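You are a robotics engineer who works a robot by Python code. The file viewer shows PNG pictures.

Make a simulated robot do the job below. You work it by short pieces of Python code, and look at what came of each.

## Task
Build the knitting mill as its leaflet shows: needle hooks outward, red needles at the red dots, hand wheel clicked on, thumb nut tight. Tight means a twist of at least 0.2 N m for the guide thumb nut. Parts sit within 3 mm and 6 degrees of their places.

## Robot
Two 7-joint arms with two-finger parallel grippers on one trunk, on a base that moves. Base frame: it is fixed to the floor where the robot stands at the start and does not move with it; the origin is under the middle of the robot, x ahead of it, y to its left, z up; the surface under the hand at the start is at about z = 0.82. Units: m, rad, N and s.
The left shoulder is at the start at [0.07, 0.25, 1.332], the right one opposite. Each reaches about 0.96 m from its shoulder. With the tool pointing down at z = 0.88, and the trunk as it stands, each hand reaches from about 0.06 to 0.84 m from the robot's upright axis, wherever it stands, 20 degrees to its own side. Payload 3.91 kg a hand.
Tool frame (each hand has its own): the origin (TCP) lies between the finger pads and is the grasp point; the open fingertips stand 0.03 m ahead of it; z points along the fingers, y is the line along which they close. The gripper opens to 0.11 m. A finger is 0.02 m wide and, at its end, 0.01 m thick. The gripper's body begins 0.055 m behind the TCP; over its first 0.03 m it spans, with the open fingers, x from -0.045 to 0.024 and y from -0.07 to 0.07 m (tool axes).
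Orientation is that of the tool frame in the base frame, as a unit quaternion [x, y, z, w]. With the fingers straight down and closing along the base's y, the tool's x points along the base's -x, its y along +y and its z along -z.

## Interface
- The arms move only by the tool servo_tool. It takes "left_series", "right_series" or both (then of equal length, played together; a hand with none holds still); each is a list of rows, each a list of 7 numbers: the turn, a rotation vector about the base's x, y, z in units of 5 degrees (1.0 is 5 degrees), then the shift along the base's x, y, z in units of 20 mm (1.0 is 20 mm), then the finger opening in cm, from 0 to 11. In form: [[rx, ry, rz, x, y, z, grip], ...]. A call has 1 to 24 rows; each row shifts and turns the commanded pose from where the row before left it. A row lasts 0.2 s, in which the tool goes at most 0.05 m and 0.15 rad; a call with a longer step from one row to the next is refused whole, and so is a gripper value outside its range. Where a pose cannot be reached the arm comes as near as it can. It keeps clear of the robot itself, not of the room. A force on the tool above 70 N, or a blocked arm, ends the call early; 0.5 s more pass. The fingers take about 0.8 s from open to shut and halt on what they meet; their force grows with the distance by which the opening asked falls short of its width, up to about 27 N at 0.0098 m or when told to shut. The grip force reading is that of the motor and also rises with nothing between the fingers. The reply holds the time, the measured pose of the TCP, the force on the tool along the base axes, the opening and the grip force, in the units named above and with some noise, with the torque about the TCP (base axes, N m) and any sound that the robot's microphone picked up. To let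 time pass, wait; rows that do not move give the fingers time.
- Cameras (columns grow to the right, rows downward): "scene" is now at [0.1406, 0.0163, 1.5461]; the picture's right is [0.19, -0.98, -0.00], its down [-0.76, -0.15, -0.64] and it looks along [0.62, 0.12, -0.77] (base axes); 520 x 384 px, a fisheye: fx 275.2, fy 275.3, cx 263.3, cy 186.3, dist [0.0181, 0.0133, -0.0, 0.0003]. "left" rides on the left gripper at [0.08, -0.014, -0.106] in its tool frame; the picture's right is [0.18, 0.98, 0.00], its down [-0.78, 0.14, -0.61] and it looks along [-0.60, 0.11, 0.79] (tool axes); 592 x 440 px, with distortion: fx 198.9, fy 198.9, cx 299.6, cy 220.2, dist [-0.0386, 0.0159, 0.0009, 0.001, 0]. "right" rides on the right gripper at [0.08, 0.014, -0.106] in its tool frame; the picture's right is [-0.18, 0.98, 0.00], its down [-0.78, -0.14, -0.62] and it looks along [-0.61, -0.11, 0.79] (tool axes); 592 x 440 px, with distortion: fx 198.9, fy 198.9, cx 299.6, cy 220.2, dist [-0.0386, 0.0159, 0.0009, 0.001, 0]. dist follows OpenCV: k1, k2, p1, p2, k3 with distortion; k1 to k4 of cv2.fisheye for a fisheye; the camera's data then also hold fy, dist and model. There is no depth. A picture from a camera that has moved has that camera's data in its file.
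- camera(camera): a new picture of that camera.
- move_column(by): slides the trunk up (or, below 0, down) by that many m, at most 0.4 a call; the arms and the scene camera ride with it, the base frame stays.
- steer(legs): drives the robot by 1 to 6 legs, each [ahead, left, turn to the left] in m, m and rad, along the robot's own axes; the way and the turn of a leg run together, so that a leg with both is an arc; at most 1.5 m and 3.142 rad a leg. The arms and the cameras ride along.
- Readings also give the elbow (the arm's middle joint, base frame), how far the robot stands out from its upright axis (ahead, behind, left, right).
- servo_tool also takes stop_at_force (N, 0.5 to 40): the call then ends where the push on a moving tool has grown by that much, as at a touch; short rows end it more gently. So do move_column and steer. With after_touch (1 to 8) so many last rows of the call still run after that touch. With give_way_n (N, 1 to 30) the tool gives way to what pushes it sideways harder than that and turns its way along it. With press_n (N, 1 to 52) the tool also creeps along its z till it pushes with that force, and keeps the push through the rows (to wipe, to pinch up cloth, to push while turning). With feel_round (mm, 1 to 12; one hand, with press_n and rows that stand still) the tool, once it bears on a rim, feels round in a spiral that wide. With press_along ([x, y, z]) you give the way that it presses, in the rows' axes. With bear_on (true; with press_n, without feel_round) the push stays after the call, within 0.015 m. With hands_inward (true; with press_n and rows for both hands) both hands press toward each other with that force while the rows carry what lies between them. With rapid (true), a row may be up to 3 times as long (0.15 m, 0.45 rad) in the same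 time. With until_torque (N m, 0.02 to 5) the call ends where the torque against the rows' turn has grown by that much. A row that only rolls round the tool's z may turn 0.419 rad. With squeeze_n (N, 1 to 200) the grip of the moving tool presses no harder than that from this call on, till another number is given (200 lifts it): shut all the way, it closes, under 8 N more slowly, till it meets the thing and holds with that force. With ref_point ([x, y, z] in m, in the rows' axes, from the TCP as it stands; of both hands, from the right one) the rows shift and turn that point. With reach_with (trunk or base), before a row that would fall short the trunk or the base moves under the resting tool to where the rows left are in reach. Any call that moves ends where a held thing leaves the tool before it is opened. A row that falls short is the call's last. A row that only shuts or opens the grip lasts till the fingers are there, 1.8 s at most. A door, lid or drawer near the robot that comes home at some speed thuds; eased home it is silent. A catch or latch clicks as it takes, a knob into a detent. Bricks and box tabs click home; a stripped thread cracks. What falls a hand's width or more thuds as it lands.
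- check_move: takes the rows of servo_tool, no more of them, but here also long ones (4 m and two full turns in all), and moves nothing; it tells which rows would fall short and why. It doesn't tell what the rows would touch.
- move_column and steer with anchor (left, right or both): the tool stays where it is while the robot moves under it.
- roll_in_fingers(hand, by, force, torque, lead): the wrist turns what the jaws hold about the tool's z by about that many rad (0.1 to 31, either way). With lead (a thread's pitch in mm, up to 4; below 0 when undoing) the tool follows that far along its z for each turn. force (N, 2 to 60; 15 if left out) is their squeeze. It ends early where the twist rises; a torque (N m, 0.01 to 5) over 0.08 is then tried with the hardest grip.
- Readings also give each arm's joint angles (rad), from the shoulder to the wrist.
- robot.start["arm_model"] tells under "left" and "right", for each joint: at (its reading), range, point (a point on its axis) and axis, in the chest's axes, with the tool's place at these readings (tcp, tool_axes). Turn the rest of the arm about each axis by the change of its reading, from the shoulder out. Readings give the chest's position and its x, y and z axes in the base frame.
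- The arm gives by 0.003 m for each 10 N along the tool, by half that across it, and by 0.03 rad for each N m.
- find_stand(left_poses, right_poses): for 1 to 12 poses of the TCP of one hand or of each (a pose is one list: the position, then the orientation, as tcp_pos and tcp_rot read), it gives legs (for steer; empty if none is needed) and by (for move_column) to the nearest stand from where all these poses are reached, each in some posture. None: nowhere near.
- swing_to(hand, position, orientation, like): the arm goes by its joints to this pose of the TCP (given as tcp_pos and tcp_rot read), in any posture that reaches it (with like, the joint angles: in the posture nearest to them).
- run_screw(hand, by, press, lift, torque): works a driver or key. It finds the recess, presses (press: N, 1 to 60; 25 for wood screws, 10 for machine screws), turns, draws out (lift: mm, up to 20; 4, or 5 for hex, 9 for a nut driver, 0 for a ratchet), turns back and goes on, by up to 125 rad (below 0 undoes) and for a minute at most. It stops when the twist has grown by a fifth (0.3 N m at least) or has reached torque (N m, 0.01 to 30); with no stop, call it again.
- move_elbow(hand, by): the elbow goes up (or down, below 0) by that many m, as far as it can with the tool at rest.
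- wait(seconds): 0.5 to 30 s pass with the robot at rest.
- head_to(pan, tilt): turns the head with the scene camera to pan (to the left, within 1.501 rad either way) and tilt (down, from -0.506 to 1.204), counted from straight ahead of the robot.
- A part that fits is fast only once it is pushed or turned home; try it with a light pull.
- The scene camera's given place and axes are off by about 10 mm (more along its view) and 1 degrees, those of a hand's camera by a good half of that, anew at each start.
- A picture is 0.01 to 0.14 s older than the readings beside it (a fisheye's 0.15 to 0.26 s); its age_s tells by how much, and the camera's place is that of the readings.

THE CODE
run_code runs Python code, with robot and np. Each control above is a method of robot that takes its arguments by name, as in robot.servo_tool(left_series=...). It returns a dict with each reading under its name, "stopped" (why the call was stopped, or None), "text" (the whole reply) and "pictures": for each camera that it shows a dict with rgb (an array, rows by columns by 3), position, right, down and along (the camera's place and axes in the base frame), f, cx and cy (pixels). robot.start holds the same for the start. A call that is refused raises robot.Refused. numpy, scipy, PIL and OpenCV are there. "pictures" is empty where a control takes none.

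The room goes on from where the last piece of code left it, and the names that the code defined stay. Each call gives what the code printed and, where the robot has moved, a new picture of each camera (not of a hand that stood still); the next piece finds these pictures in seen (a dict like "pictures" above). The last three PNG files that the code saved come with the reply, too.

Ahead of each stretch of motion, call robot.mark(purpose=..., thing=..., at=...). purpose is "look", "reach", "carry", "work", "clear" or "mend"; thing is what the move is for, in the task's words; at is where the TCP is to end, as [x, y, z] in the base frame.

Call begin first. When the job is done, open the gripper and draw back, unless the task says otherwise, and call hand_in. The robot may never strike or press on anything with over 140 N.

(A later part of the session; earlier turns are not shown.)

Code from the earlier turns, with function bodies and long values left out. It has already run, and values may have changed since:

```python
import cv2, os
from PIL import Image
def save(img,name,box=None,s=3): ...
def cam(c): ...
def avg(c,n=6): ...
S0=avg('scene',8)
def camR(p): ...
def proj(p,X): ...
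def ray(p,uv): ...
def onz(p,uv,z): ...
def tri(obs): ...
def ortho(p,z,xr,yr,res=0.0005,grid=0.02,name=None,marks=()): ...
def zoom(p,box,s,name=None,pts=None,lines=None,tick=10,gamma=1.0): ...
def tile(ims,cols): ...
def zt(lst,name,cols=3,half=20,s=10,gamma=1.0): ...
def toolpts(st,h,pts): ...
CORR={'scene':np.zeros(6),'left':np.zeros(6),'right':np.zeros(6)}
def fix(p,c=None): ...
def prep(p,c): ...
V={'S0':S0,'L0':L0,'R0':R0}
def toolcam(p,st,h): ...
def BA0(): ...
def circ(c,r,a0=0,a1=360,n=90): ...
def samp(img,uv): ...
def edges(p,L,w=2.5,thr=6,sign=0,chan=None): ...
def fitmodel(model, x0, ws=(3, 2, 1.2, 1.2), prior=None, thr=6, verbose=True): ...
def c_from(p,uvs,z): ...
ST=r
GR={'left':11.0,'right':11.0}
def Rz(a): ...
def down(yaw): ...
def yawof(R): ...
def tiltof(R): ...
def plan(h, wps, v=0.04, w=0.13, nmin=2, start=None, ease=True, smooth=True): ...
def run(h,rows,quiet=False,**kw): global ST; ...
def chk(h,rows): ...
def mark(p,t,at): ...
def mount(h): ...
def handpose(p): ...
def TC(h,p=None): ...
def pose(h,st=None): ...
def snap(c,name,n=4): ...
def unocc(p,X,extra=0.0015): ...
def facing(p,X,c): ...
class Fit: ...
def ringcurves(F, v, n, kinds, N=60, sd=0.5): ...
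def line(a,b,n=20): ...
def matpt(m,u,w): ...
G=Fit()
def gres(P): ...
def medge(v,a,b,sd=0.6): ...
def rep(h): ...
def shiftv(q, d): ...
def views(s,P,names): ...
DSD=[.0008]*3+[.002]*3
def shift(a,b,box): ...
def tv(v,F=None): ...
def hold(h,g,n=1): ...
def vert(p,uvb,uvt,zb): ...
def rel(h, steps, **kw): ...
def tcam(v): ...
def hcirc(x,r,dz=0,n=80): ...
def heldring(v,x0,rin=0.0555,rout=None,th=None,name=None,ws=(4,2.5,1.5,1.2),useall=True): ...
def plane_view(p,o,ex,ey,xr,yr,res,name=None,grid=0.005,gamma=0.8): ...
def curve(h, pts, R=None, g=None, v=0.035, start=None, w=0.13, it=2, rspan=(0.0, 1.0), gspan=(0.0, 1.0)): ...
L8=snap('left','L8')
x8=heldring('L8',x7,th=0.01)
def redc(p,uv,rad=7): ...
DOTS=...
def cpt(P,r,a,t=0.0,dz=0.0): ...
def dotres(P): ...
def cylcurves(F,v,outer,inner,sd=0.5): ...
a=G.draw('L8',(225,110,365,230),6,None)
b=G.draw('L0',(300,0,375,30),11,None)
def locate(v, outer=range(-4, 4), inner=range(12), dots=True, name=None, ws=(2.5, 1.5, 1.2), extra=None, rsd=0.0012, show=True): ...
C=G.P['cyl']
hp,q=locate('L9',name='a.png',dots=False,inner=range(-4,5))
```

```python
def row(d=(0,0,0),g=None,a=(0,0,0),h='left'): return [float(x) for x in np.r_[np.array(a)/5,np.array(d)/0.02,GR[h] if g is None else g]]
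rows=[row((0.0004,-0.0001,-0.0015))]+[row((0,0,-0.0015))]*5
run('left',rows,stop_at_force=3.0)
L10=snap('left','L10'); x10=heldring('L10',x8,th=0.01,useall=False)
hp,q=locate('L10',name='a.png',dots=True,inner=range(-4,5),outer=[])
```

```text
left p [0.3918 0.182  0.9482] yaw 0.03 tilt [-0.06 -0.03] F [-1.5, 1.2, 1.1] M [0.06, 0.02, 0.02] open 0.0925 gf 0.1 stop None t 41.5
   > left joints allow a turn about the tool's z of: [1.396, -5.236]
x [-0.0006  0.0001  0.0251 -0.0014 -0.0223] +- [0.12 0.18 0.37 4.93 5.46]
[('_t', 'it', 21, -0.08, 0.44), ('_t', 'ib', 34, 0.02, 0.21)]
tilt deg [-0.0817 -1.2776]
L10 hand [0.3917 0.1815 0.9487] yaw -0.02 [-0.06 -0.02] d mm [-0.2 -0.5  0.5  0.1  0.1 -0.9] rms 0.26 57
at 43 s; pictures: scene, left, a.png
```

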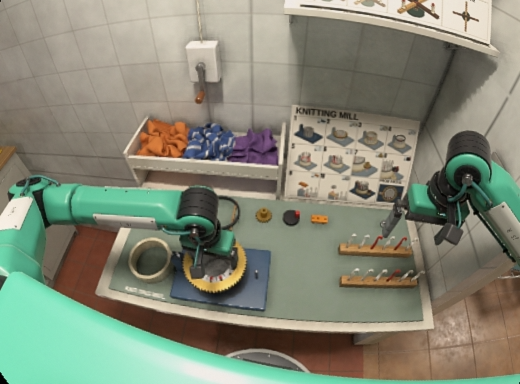

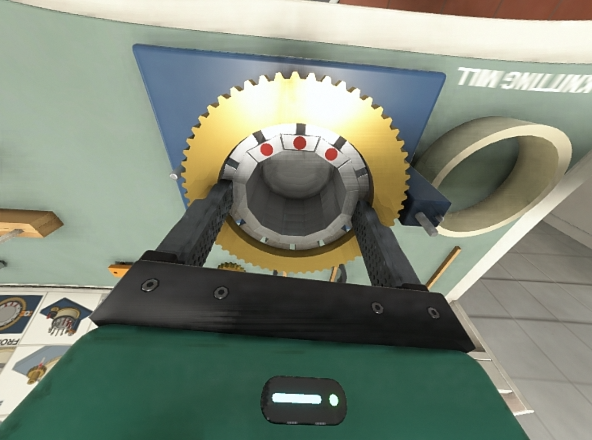

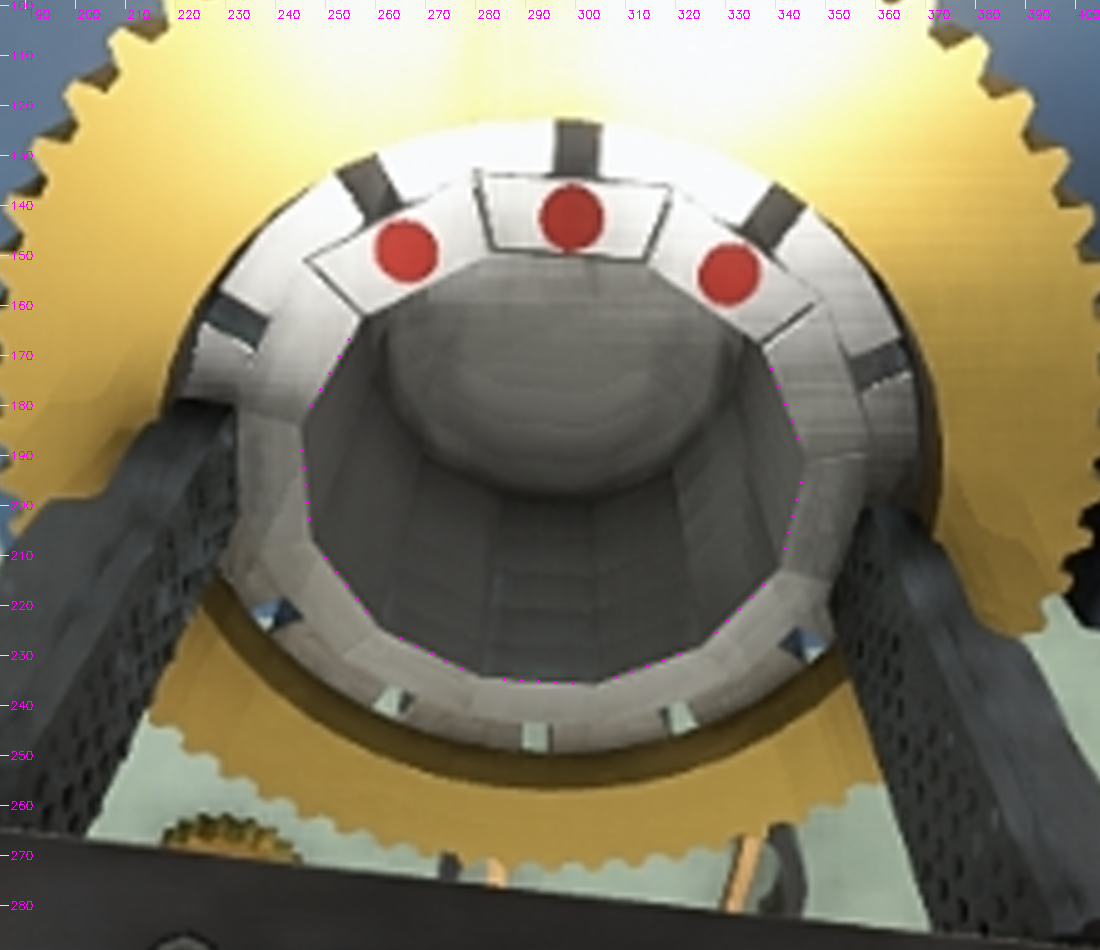

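```python
a=zoom(V['L10'],(250,225,340,265),15,gamma=0.7); b=zoom(V['L9'],(250,225,340,265),15,gamma=0.7)
Image.fromarray(tile([a,b],1)).save('a.png')
a=zoom(V['L10'],(205,150,255,230),13,gamma=0.6); b=zoom(V['L10'],(335,160,385,240),13,gamma=0.6)
Image.fromarray(tile([a,b],2)).save('b.png')
for box in [(260,66,330,90),(250,252,340,262),(175,130,200,175),(395,130,412,175)]: print(shift(V['L9'],V['L10'],box))
```

```text
[-0.0167  0.0178]
[0.0061 0.0063]
[-0.0365 -0.0207]
[-0.0486 -0.0665]
at 43 s; pictures: a.png, b.png
```

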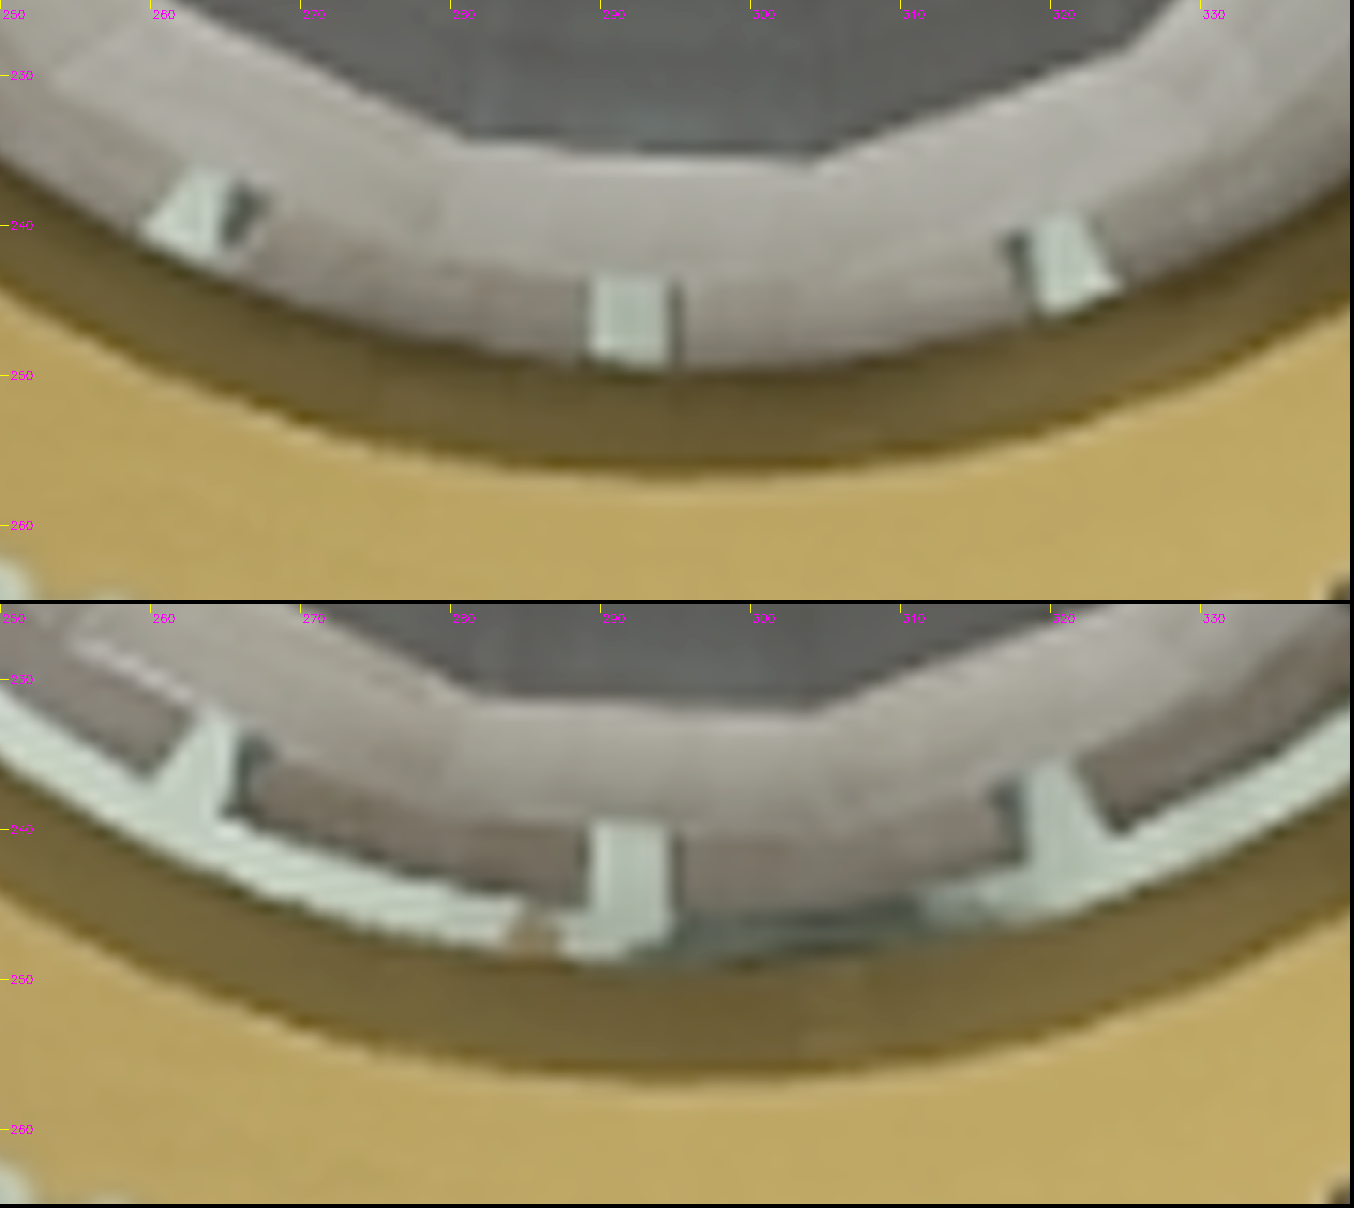

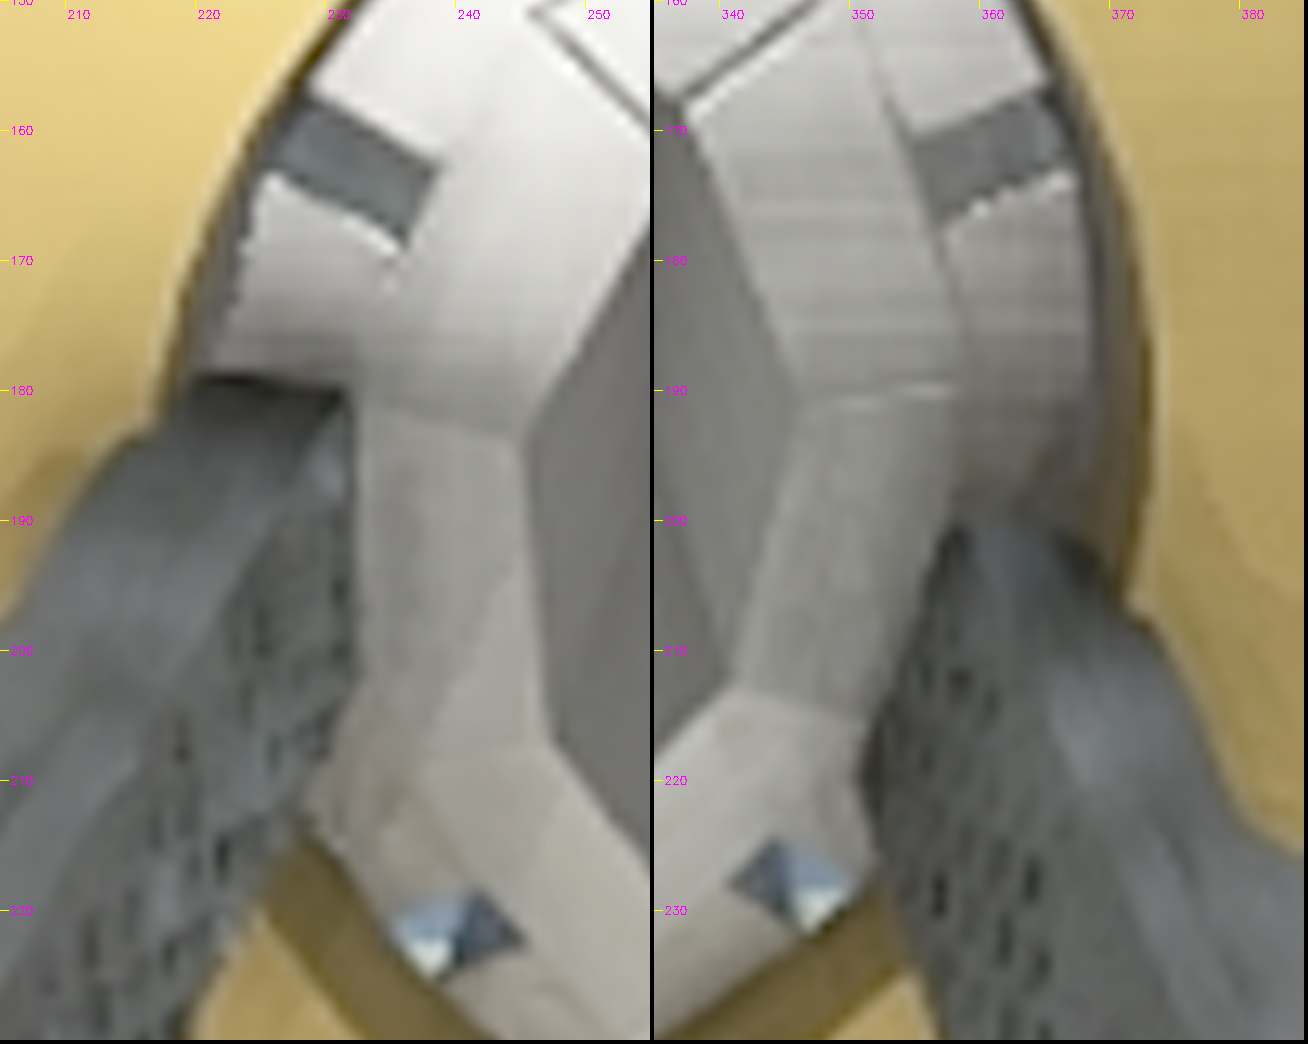

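```python
mark('clear','ring gear',(0.3915,0.1815,0.98))
run('left',[row(g=8.2)]+[row((0,0,0.006),8.2),row((0,0,0.014),8.2),row((0,0,0.012),8.2)])
L11=snap('left','L11'); S11=snap('scene','S11')
hp,q=locate('L11',dots=True)
zoom(q,(150,20,480,280),4.5,'a.png',lines=[circ((C[0],C[1],0.854),0.079)]); zoom(S11,(150,225,290,320),8,'b.png');
```

```text
left p [0.3913 0.1821 0.9789] yaw 0.05 tilt [0.1 0. ] F [0.7, 0.8, 0.4] M [-0.01, 0.03, 0.01] open 0.0827 gf 0.0 stop None t 45.9
   > left joints allow a turn about the tool's z of: [1.222, -5.061]
L11 hand [0.3912 0.1815 0.979 ] yaw -0.05 [0.08 0.01] d mm [-0.1 -0.7  0.1 -0.3  0.1 -1.8] rms 0.62 95
at 46 s; pictures: scene, left, a.png, b.png
```

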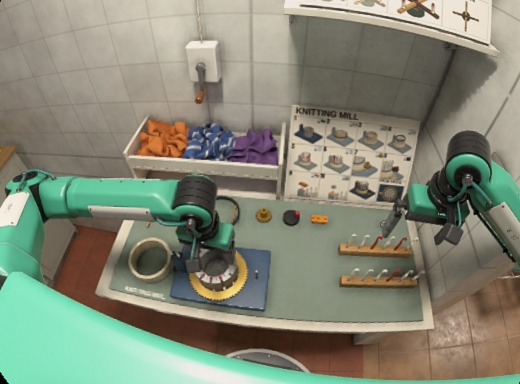

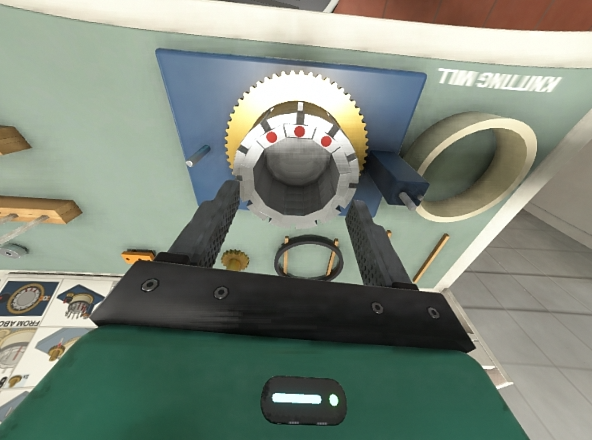

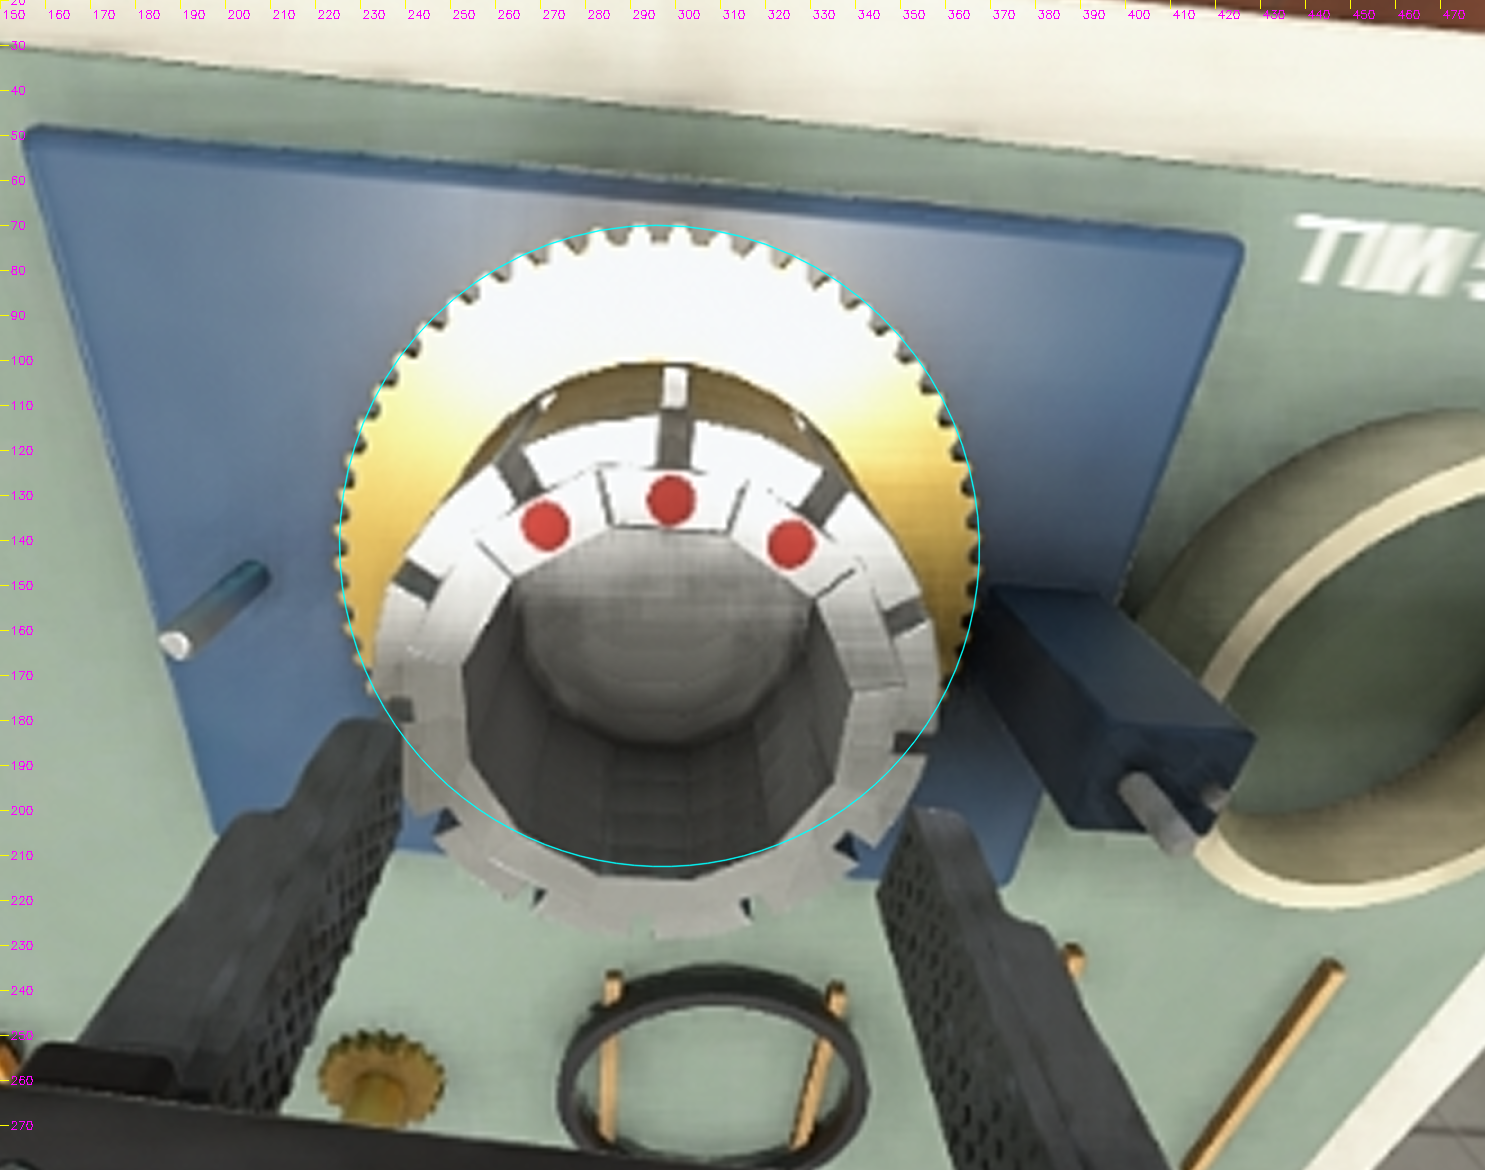

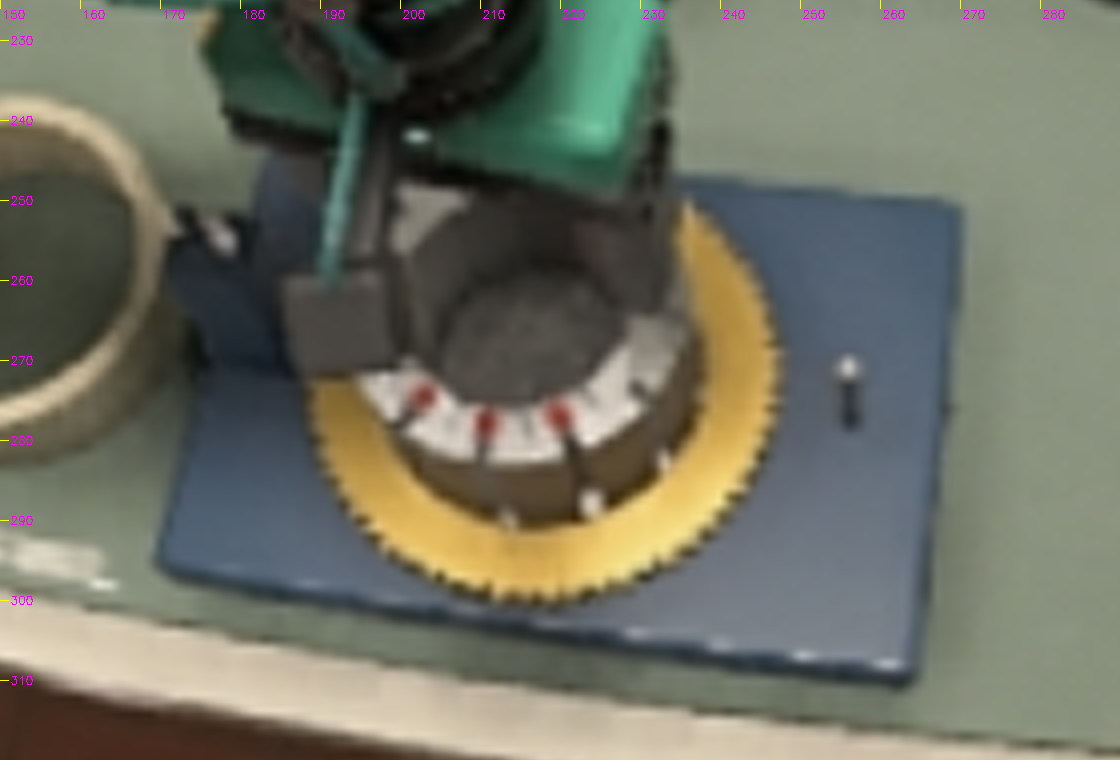

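```python
sv=G.P['slv']
mark('reach','cam sleeve',(sv[0],sv[1],sv[2]+0.022))
rows=curve('left',[(0.391,0.19,1.012),(sv[0],sv[1],1.012),(sv[0],sv[1],sv[2]+0.04)],down(0),8.0,v=0.04,start=hp); print(len(rows))
run('left',rows)
L12=snap('left','L12')
x12=heldring('L12',[0,0,0.04,0,0],rout=0.0641,name='a.png')
```

```text
10
left p [0.3769 0.3825 0.9059] yaw -0.07 tilt [-0.31  0.23] F [-0.2, 0.4, -0.5] M [0.0, 0.0, 0.05] open 0.0795 gf 0.1 stop None t 48.6
   > left joints allow a turn about the tool's z of: [0.698, -5.236]
x [-0.0022 -0.0028  0.0404 -0.1494  0.0306] +- [ 1.37  0.65  0.59 20.01 26.39]
[('_t', 'it', 7, 0.11, 0.56), ('_t', 'ot', 16, 0.03, 0.52)]
tilt deg [-8.5598  1.7542]
at 49 s; pictures: scene, left, a.png
```

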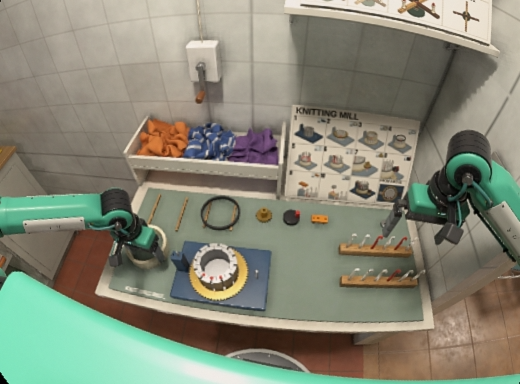

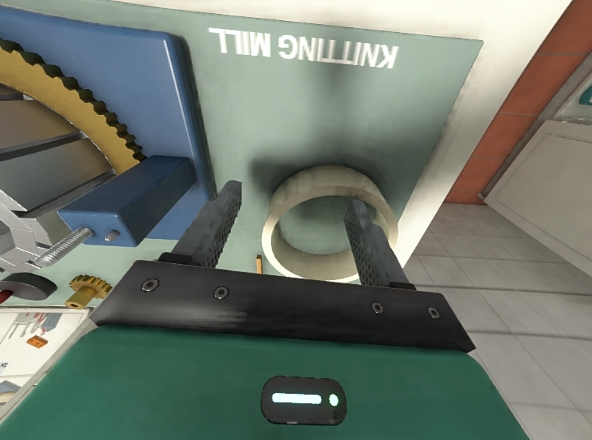

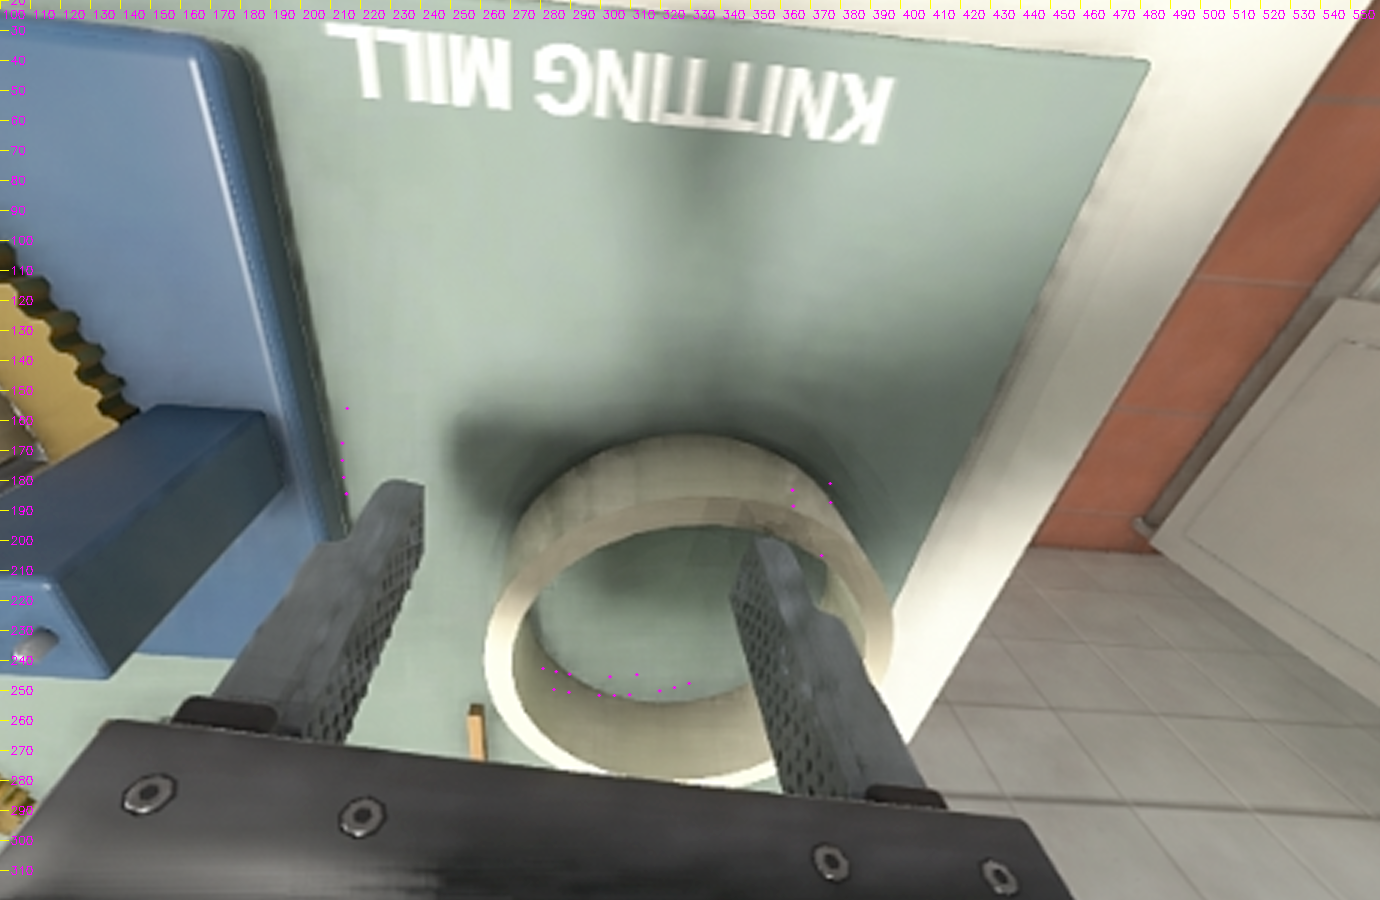

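```python
print(hp[0]+np.cumsum(np.array(rows)[:,3:6]*0.02,0)); print(ST['text'])
S12=snap('scene','S12')
print(c_from(L12,[(335,194.5),(271,236),(320,279),(385,222),(295,203)],0.8666))
print(c_from(L12,[(330,164.5),(285,178),(372,179),(300,170)],0.8253))
a=zoom(V['S11'],(100,190,220,310),6);b=zoom(S12,(100,190,220,310),6); Image.fromarray(tile([a,b],2)).save('a.png')
zoom(fix(V['L11']),(380,80,592,290),5,'b.png',lines=[circ(sv[:3],sv[3]),circ(sv[:3],sv[4])]);
print(os.listdir('pics')[-10:])
```

```text
[[0.3911 0.1851 0.993 ]
 [0.3897 0.2069 1.0086]
 [0.3871 0.2426 1.0116]
 [0.3845 0.2785 1.012 ]
 [0.3819 0.3145 1.012 ]
 [0.3793 0.35   1.0069]
 [0.3774 0.3754 0.9851]
 [0.377  0.3809 0.9498]
 [0.377  0.3809 0.921 ]
 [0.377  0.3809 0.9066]]
clock: 48.6
left_tcp_pos: [0.3766, 0.3817, 0.906]
left_tcp_rot: [0.0, 1.0, -0.003, -0.003]
left_wrist_force: [-0.2, 0.4, -0.5]
left_moment: [0.0, 0.0, 0.05]
left_opening: 0.0795
left_gripper_force: 0.1
left_joint angles: [0.85, 1.339, -1.492, 2.14, -2.07, 1.148, -2.241]
left_elbow: [0.1533, 0.6343, 1.2566]
right_tcp_pos: [0.4425, -0.2335, 1.1241]
right_tcp_rot: [0.0, 1.0, 0.0, -0.002]
right_wrist_force: [1.1, 0.0, 0.2]
right_moment: [0.02, -0.01, 0.01]
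right_opening: 0.1099
right_gripper_force: 0.0
right_joint angles: [0.904, 0.855, -0.827, 2.246, -1.789, 1.983, -1.957]
right_elbow: [0.2926, -0.5433, 1.1753]
left joints allow a turn about the tool's z of: [0.698, -5.236]
trunk travel left (down, up): [-0.767, 0.173]
robot x, y, heading: [0.0, 0.001, 0.0]
stands out: [0.495, 0.29, 0.71, 0.624]
chest position: [0.0042, 0.0003, 1.3304]
chest axes: [[1.0, 0.0001, -0.0027], [-0.0001, 1.0, -0.0005], [0.0027, 0.0005, 1.0]]
head pan, tilt: [0.195, 0.878]
(np.float64(0.42494455506918033), np.float64(0.42161381184820257), np.float64(0.05479193864529813))
(np.float64(0.4329911141840293), np.float64(0.42364286579862487), np.float64(0.07055682458221887))
['001_scene.json', '125_left.png', '094_left.json', '119_left.json', '025_right.png', '000_right.json', '134_left.json', '077_left.json', '120_left.json', '084_left.png']
at 49 s; pictures: a.png, b.png
```

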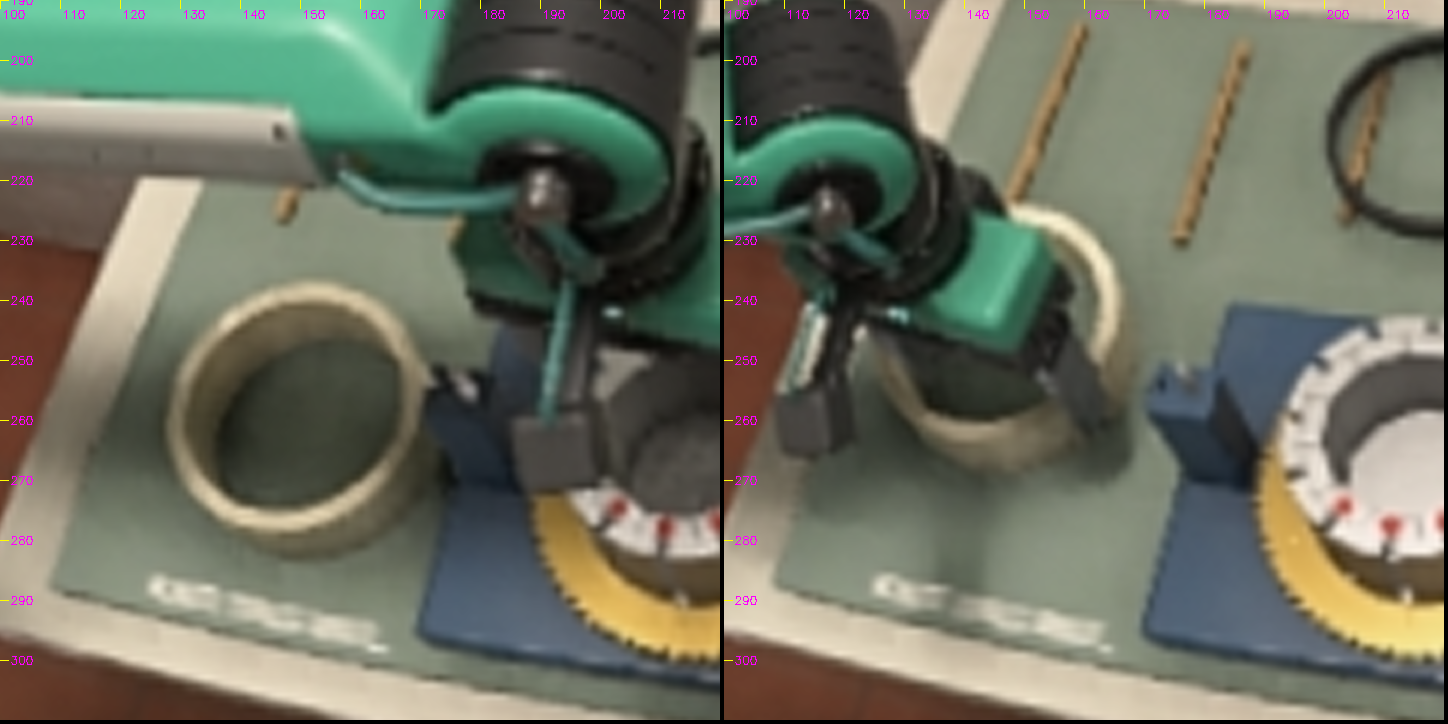

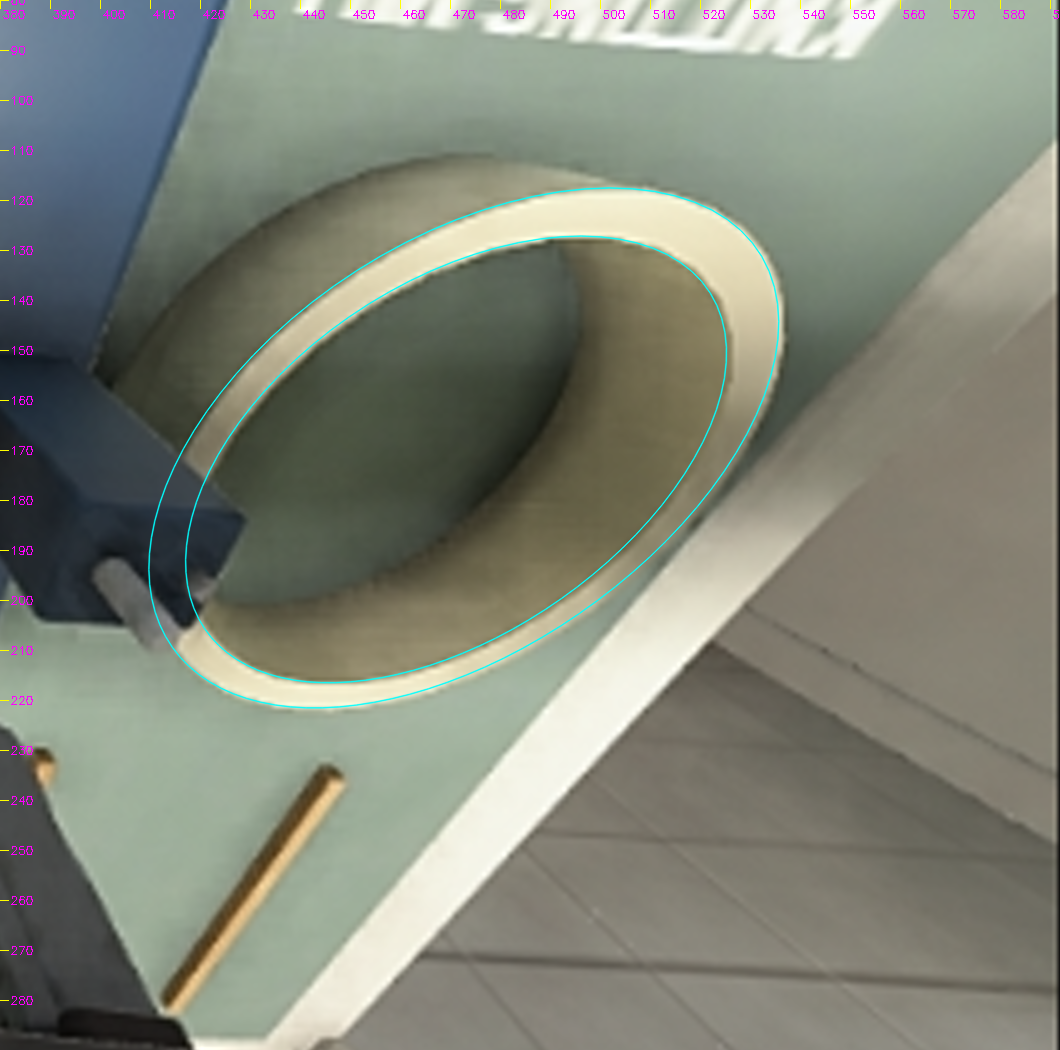

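```python
x12=heldring('L12',[-0.048,0.039,0.039,0,0],rout=0.0641,th=0.041,name='a.png',ws=(4,2.5,1.5,1.2))
p,R=pose('left'); Cs=p+R@x12[:3]; print(Cs)
mark('mend','cam sleeve',(Cs[0],Cs[1],Cs[2]+0.022))
run('left',curve('left',[(p[0]+0.02,p[1]+0.017,p[2]+0.008),(Cs[0],Cs[1],Cs[2]+0.043)],down(0),8.0,v=0.02,start=(p,R)))
L13=snap('left','L13')
x13=heldring('L13',[0,0,0.043,0,0],rout=0.0641,th=0.041,name='b.png')
```

```text
x [-0.0498  0.0405  0.039  -0.0089 -0.0131] +- [0.14 0.09 0.24 3.2  2.  ]
[('_t', 'it', 36, 0.07, 0.29), ('_t', 'ot', 38, 0.01, 0.16), ('_t', 'ib', 27, 0.04, 0.32), ('_t', 'ob', 21, -0.18, 0.22)]
tilt deg [-0.5125 -0.7477]
[0.4266 0.4227 0.8665]
left p [0.4281 0.4204 0.9085] yaw -0.05 tilt [ 0.18 -0.05] F [0.1, -0.2, -0.1] M [0.02, 0.0, 0.04] open 0.0795 gf 0.1 stop None t 50.1
   > left joints allow a turn about the tool's z of: [0.524, -5.411]
x [ 0.0014  0.0004  0.0427 -0.     -0.0044] +- [0.05 0.07 0.16 2.42 2.52]
[('_t', 'it', 63, -0.03, 0.18), ('_t', 'ot', 65, -0.08, 0.28), ('_t', 'ib', 43, 0.33, 0.22)]
tilt deg [-0.0019 -0.2523]
at 50 s; pictures: scene, left, a.png, b.png
```

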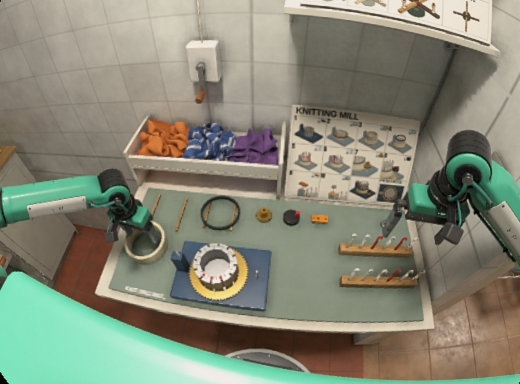

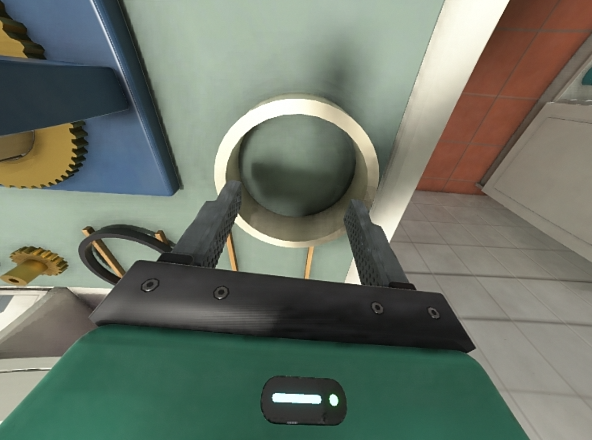

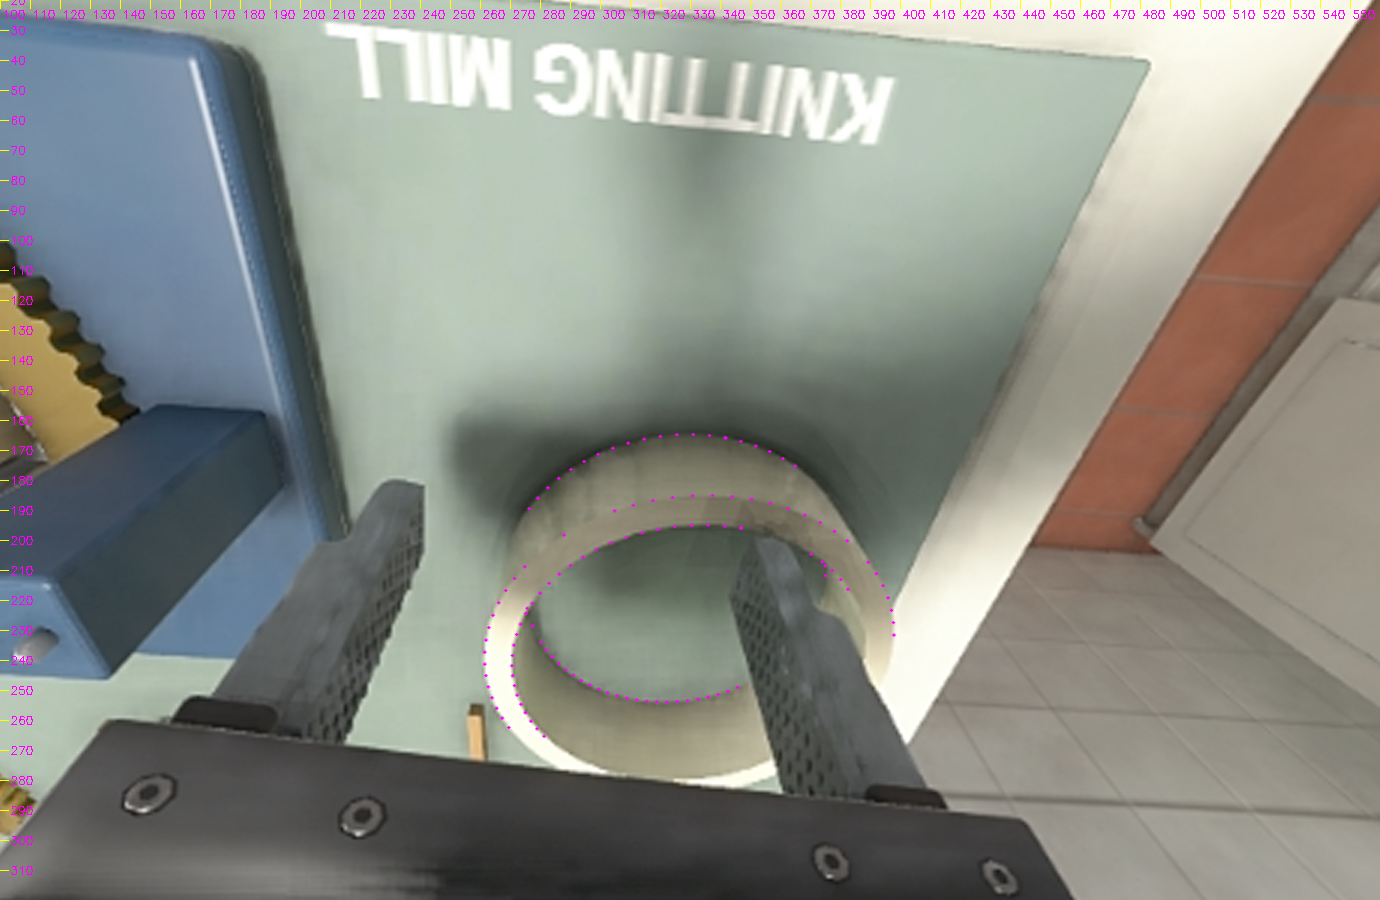

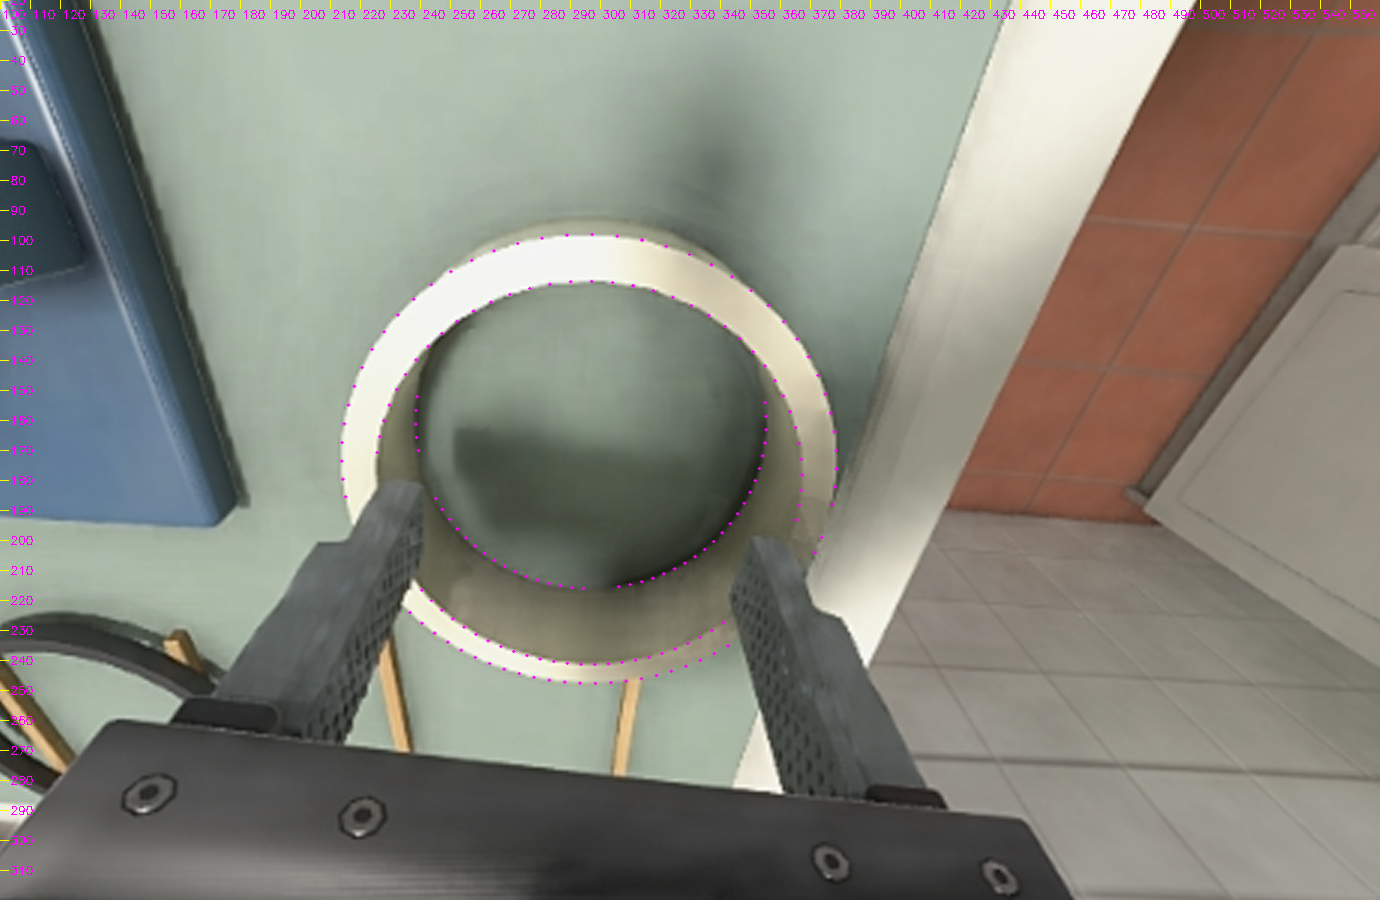

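```python
mark('reach','cam sleeve',(0.4267,0.421,0.8885))
run('left',rel('left',[((-0.0014,0.0004,-0.008),None,8.0),((-0.0014,0.0004,-0.0205),None,8.3)],v=0.01)+[row(g=10.0)])
if ST['left_opening']<0.096:
    mark('carry','cam sleeve',(C[0],C[1],0.942))
    run('left',rel('left',[((0,0,0.04),None,None)],v=0.016))
    L14=snap('left','L14'); x14=heldring('L14',[0,0,0.0225,0,0],rout=0.0641,th=0.042,name='a.png')
```

```text
left p [0.427  0.4217 0.8894] yaw 0.40 tilt [ 0.32 -0.21] F [-1.3, 2.2, 5.8] M [-0.02, 0.06, -0.03] open 0.092 gf 0.1 stop None t 56.0
   > left joints allow a turn about the tool's z of: [0.524, -5.411]
left p [0.427  0.4207 0.9286] yaw 0.41 tilt [ 0.34 -0.24] F [-0.5, 0.1, -0.5] M [0.04, 0.01, -0.02] open 0.092 gf 0.1 stop None t 58.8
   > left joints allow a turn about the tool's z of: [0.524, -5.411]
x [-0.0001  0.0002  0.024   0.004  -0.0063] +- [0.05 0.07 0.14 2.67 2.59]
[('_t', 'it', 65, -0.05, 0.24), ('_t', 'ot', 62, -0.16, 0.22), ('_t', 'ib', 43, 0.8, 0.24)]
tilt deg [ 0.2299 -0.3605]
at 61 s; pictures: scene, left, a.png
```

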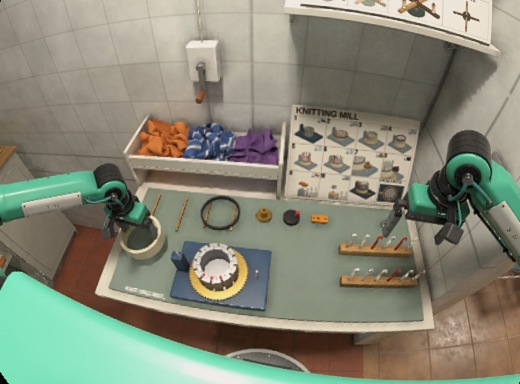

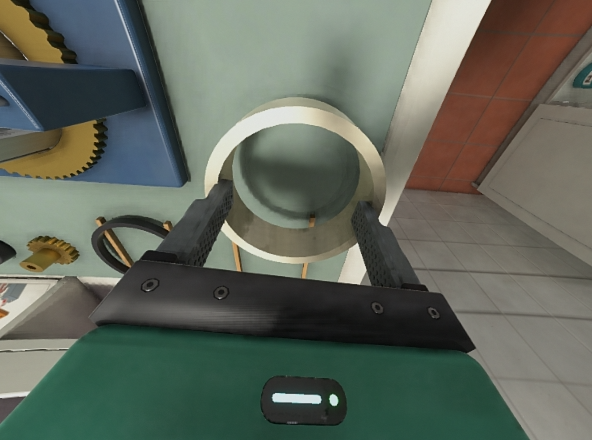

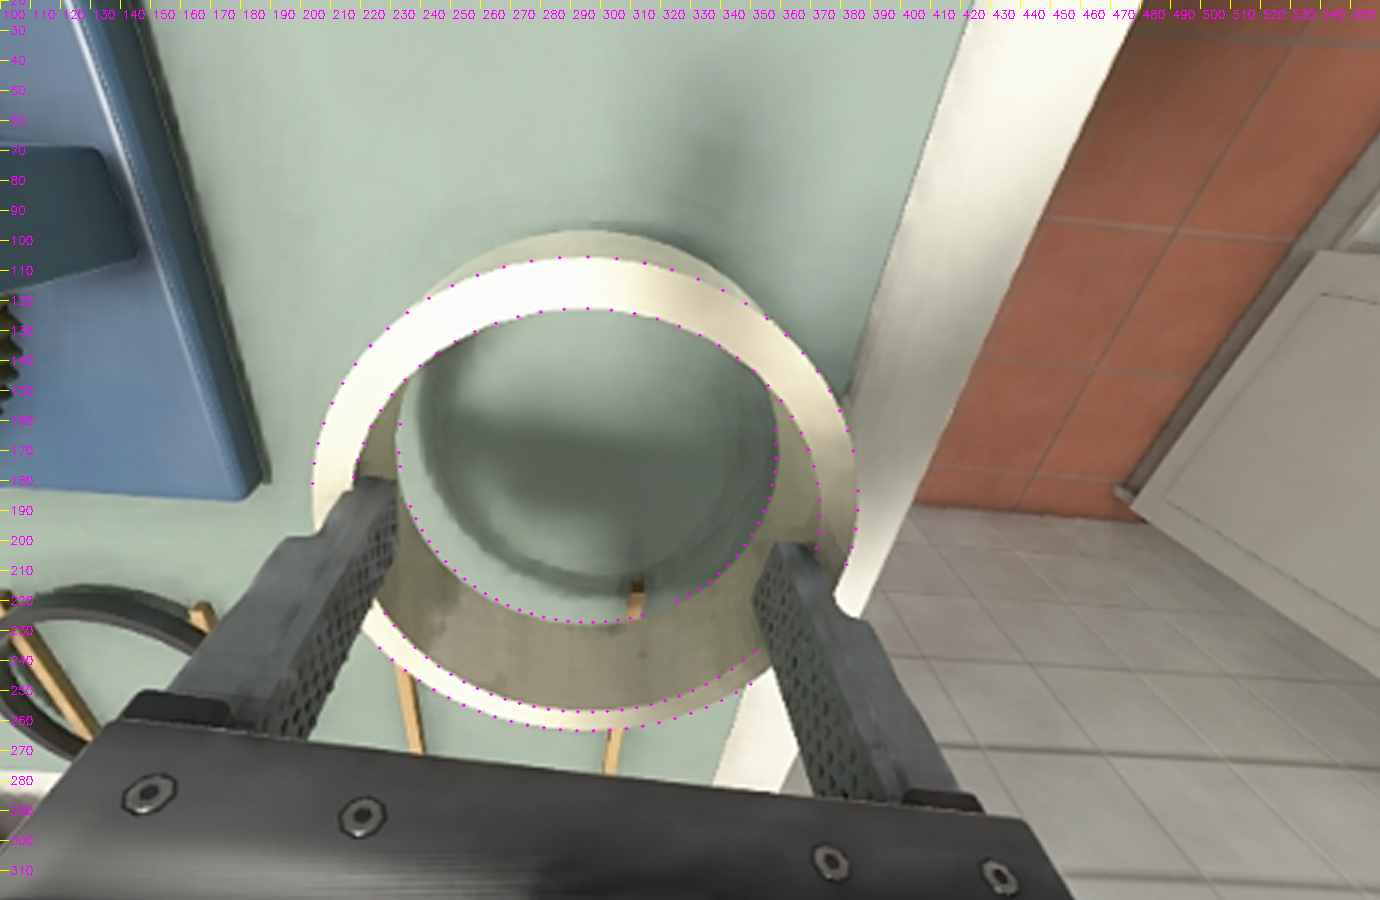

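```python
p,R=pose('left')
rows=curve('left',[(p[0],p[1]-0.005,1.04),(C[0],C[1],1.04),(C[0],C[1],0.991)],down(0),v=0.032,start=(p,R)); print(len(rows))
run('left',rows)
L15=snap('left','L15'); x15=heldring('L15',[0,0,0.0235,0,0],rout=0.0641,th=0.040,useall=False)
hp,q=locate('L15',name='a.png',dots=False,inner=range(-5,6),outer=[])
```

```text
13
left p [0.3916 0.182  0.9918] yaw -0.05 tilt [-0.22  0.19] F [0.2, 0.1, -1.2] M [-0.01, 0.02, 0.0] open 0.092 gf 0.0 stop None t 66.0
   > left joints allow a turn about the tool's z of: [1.222, -5.061]
x [-0.0001  0.0001  0.0239  0.0052  0.    ] +- [0.07 0.09 0.16 2.14 2.4 ]
[('_t', 'it', 16, 0.03, 0.31), ('_t', 'ot', 45, -0.02, 0.14), ('_t', 'ib', 46, 0.04, 0.15)]
tilt deg [0.2959 0.0022]
L15 hand [0.3903 0.1816 0.9924] yaw -0.04 [-0.23  0.18] d mm [-1.4 -0.7  0.4  0.1 -0.  -0.1] rms 0.21 59
at 68 s; pictures: scene, left, a.png
```

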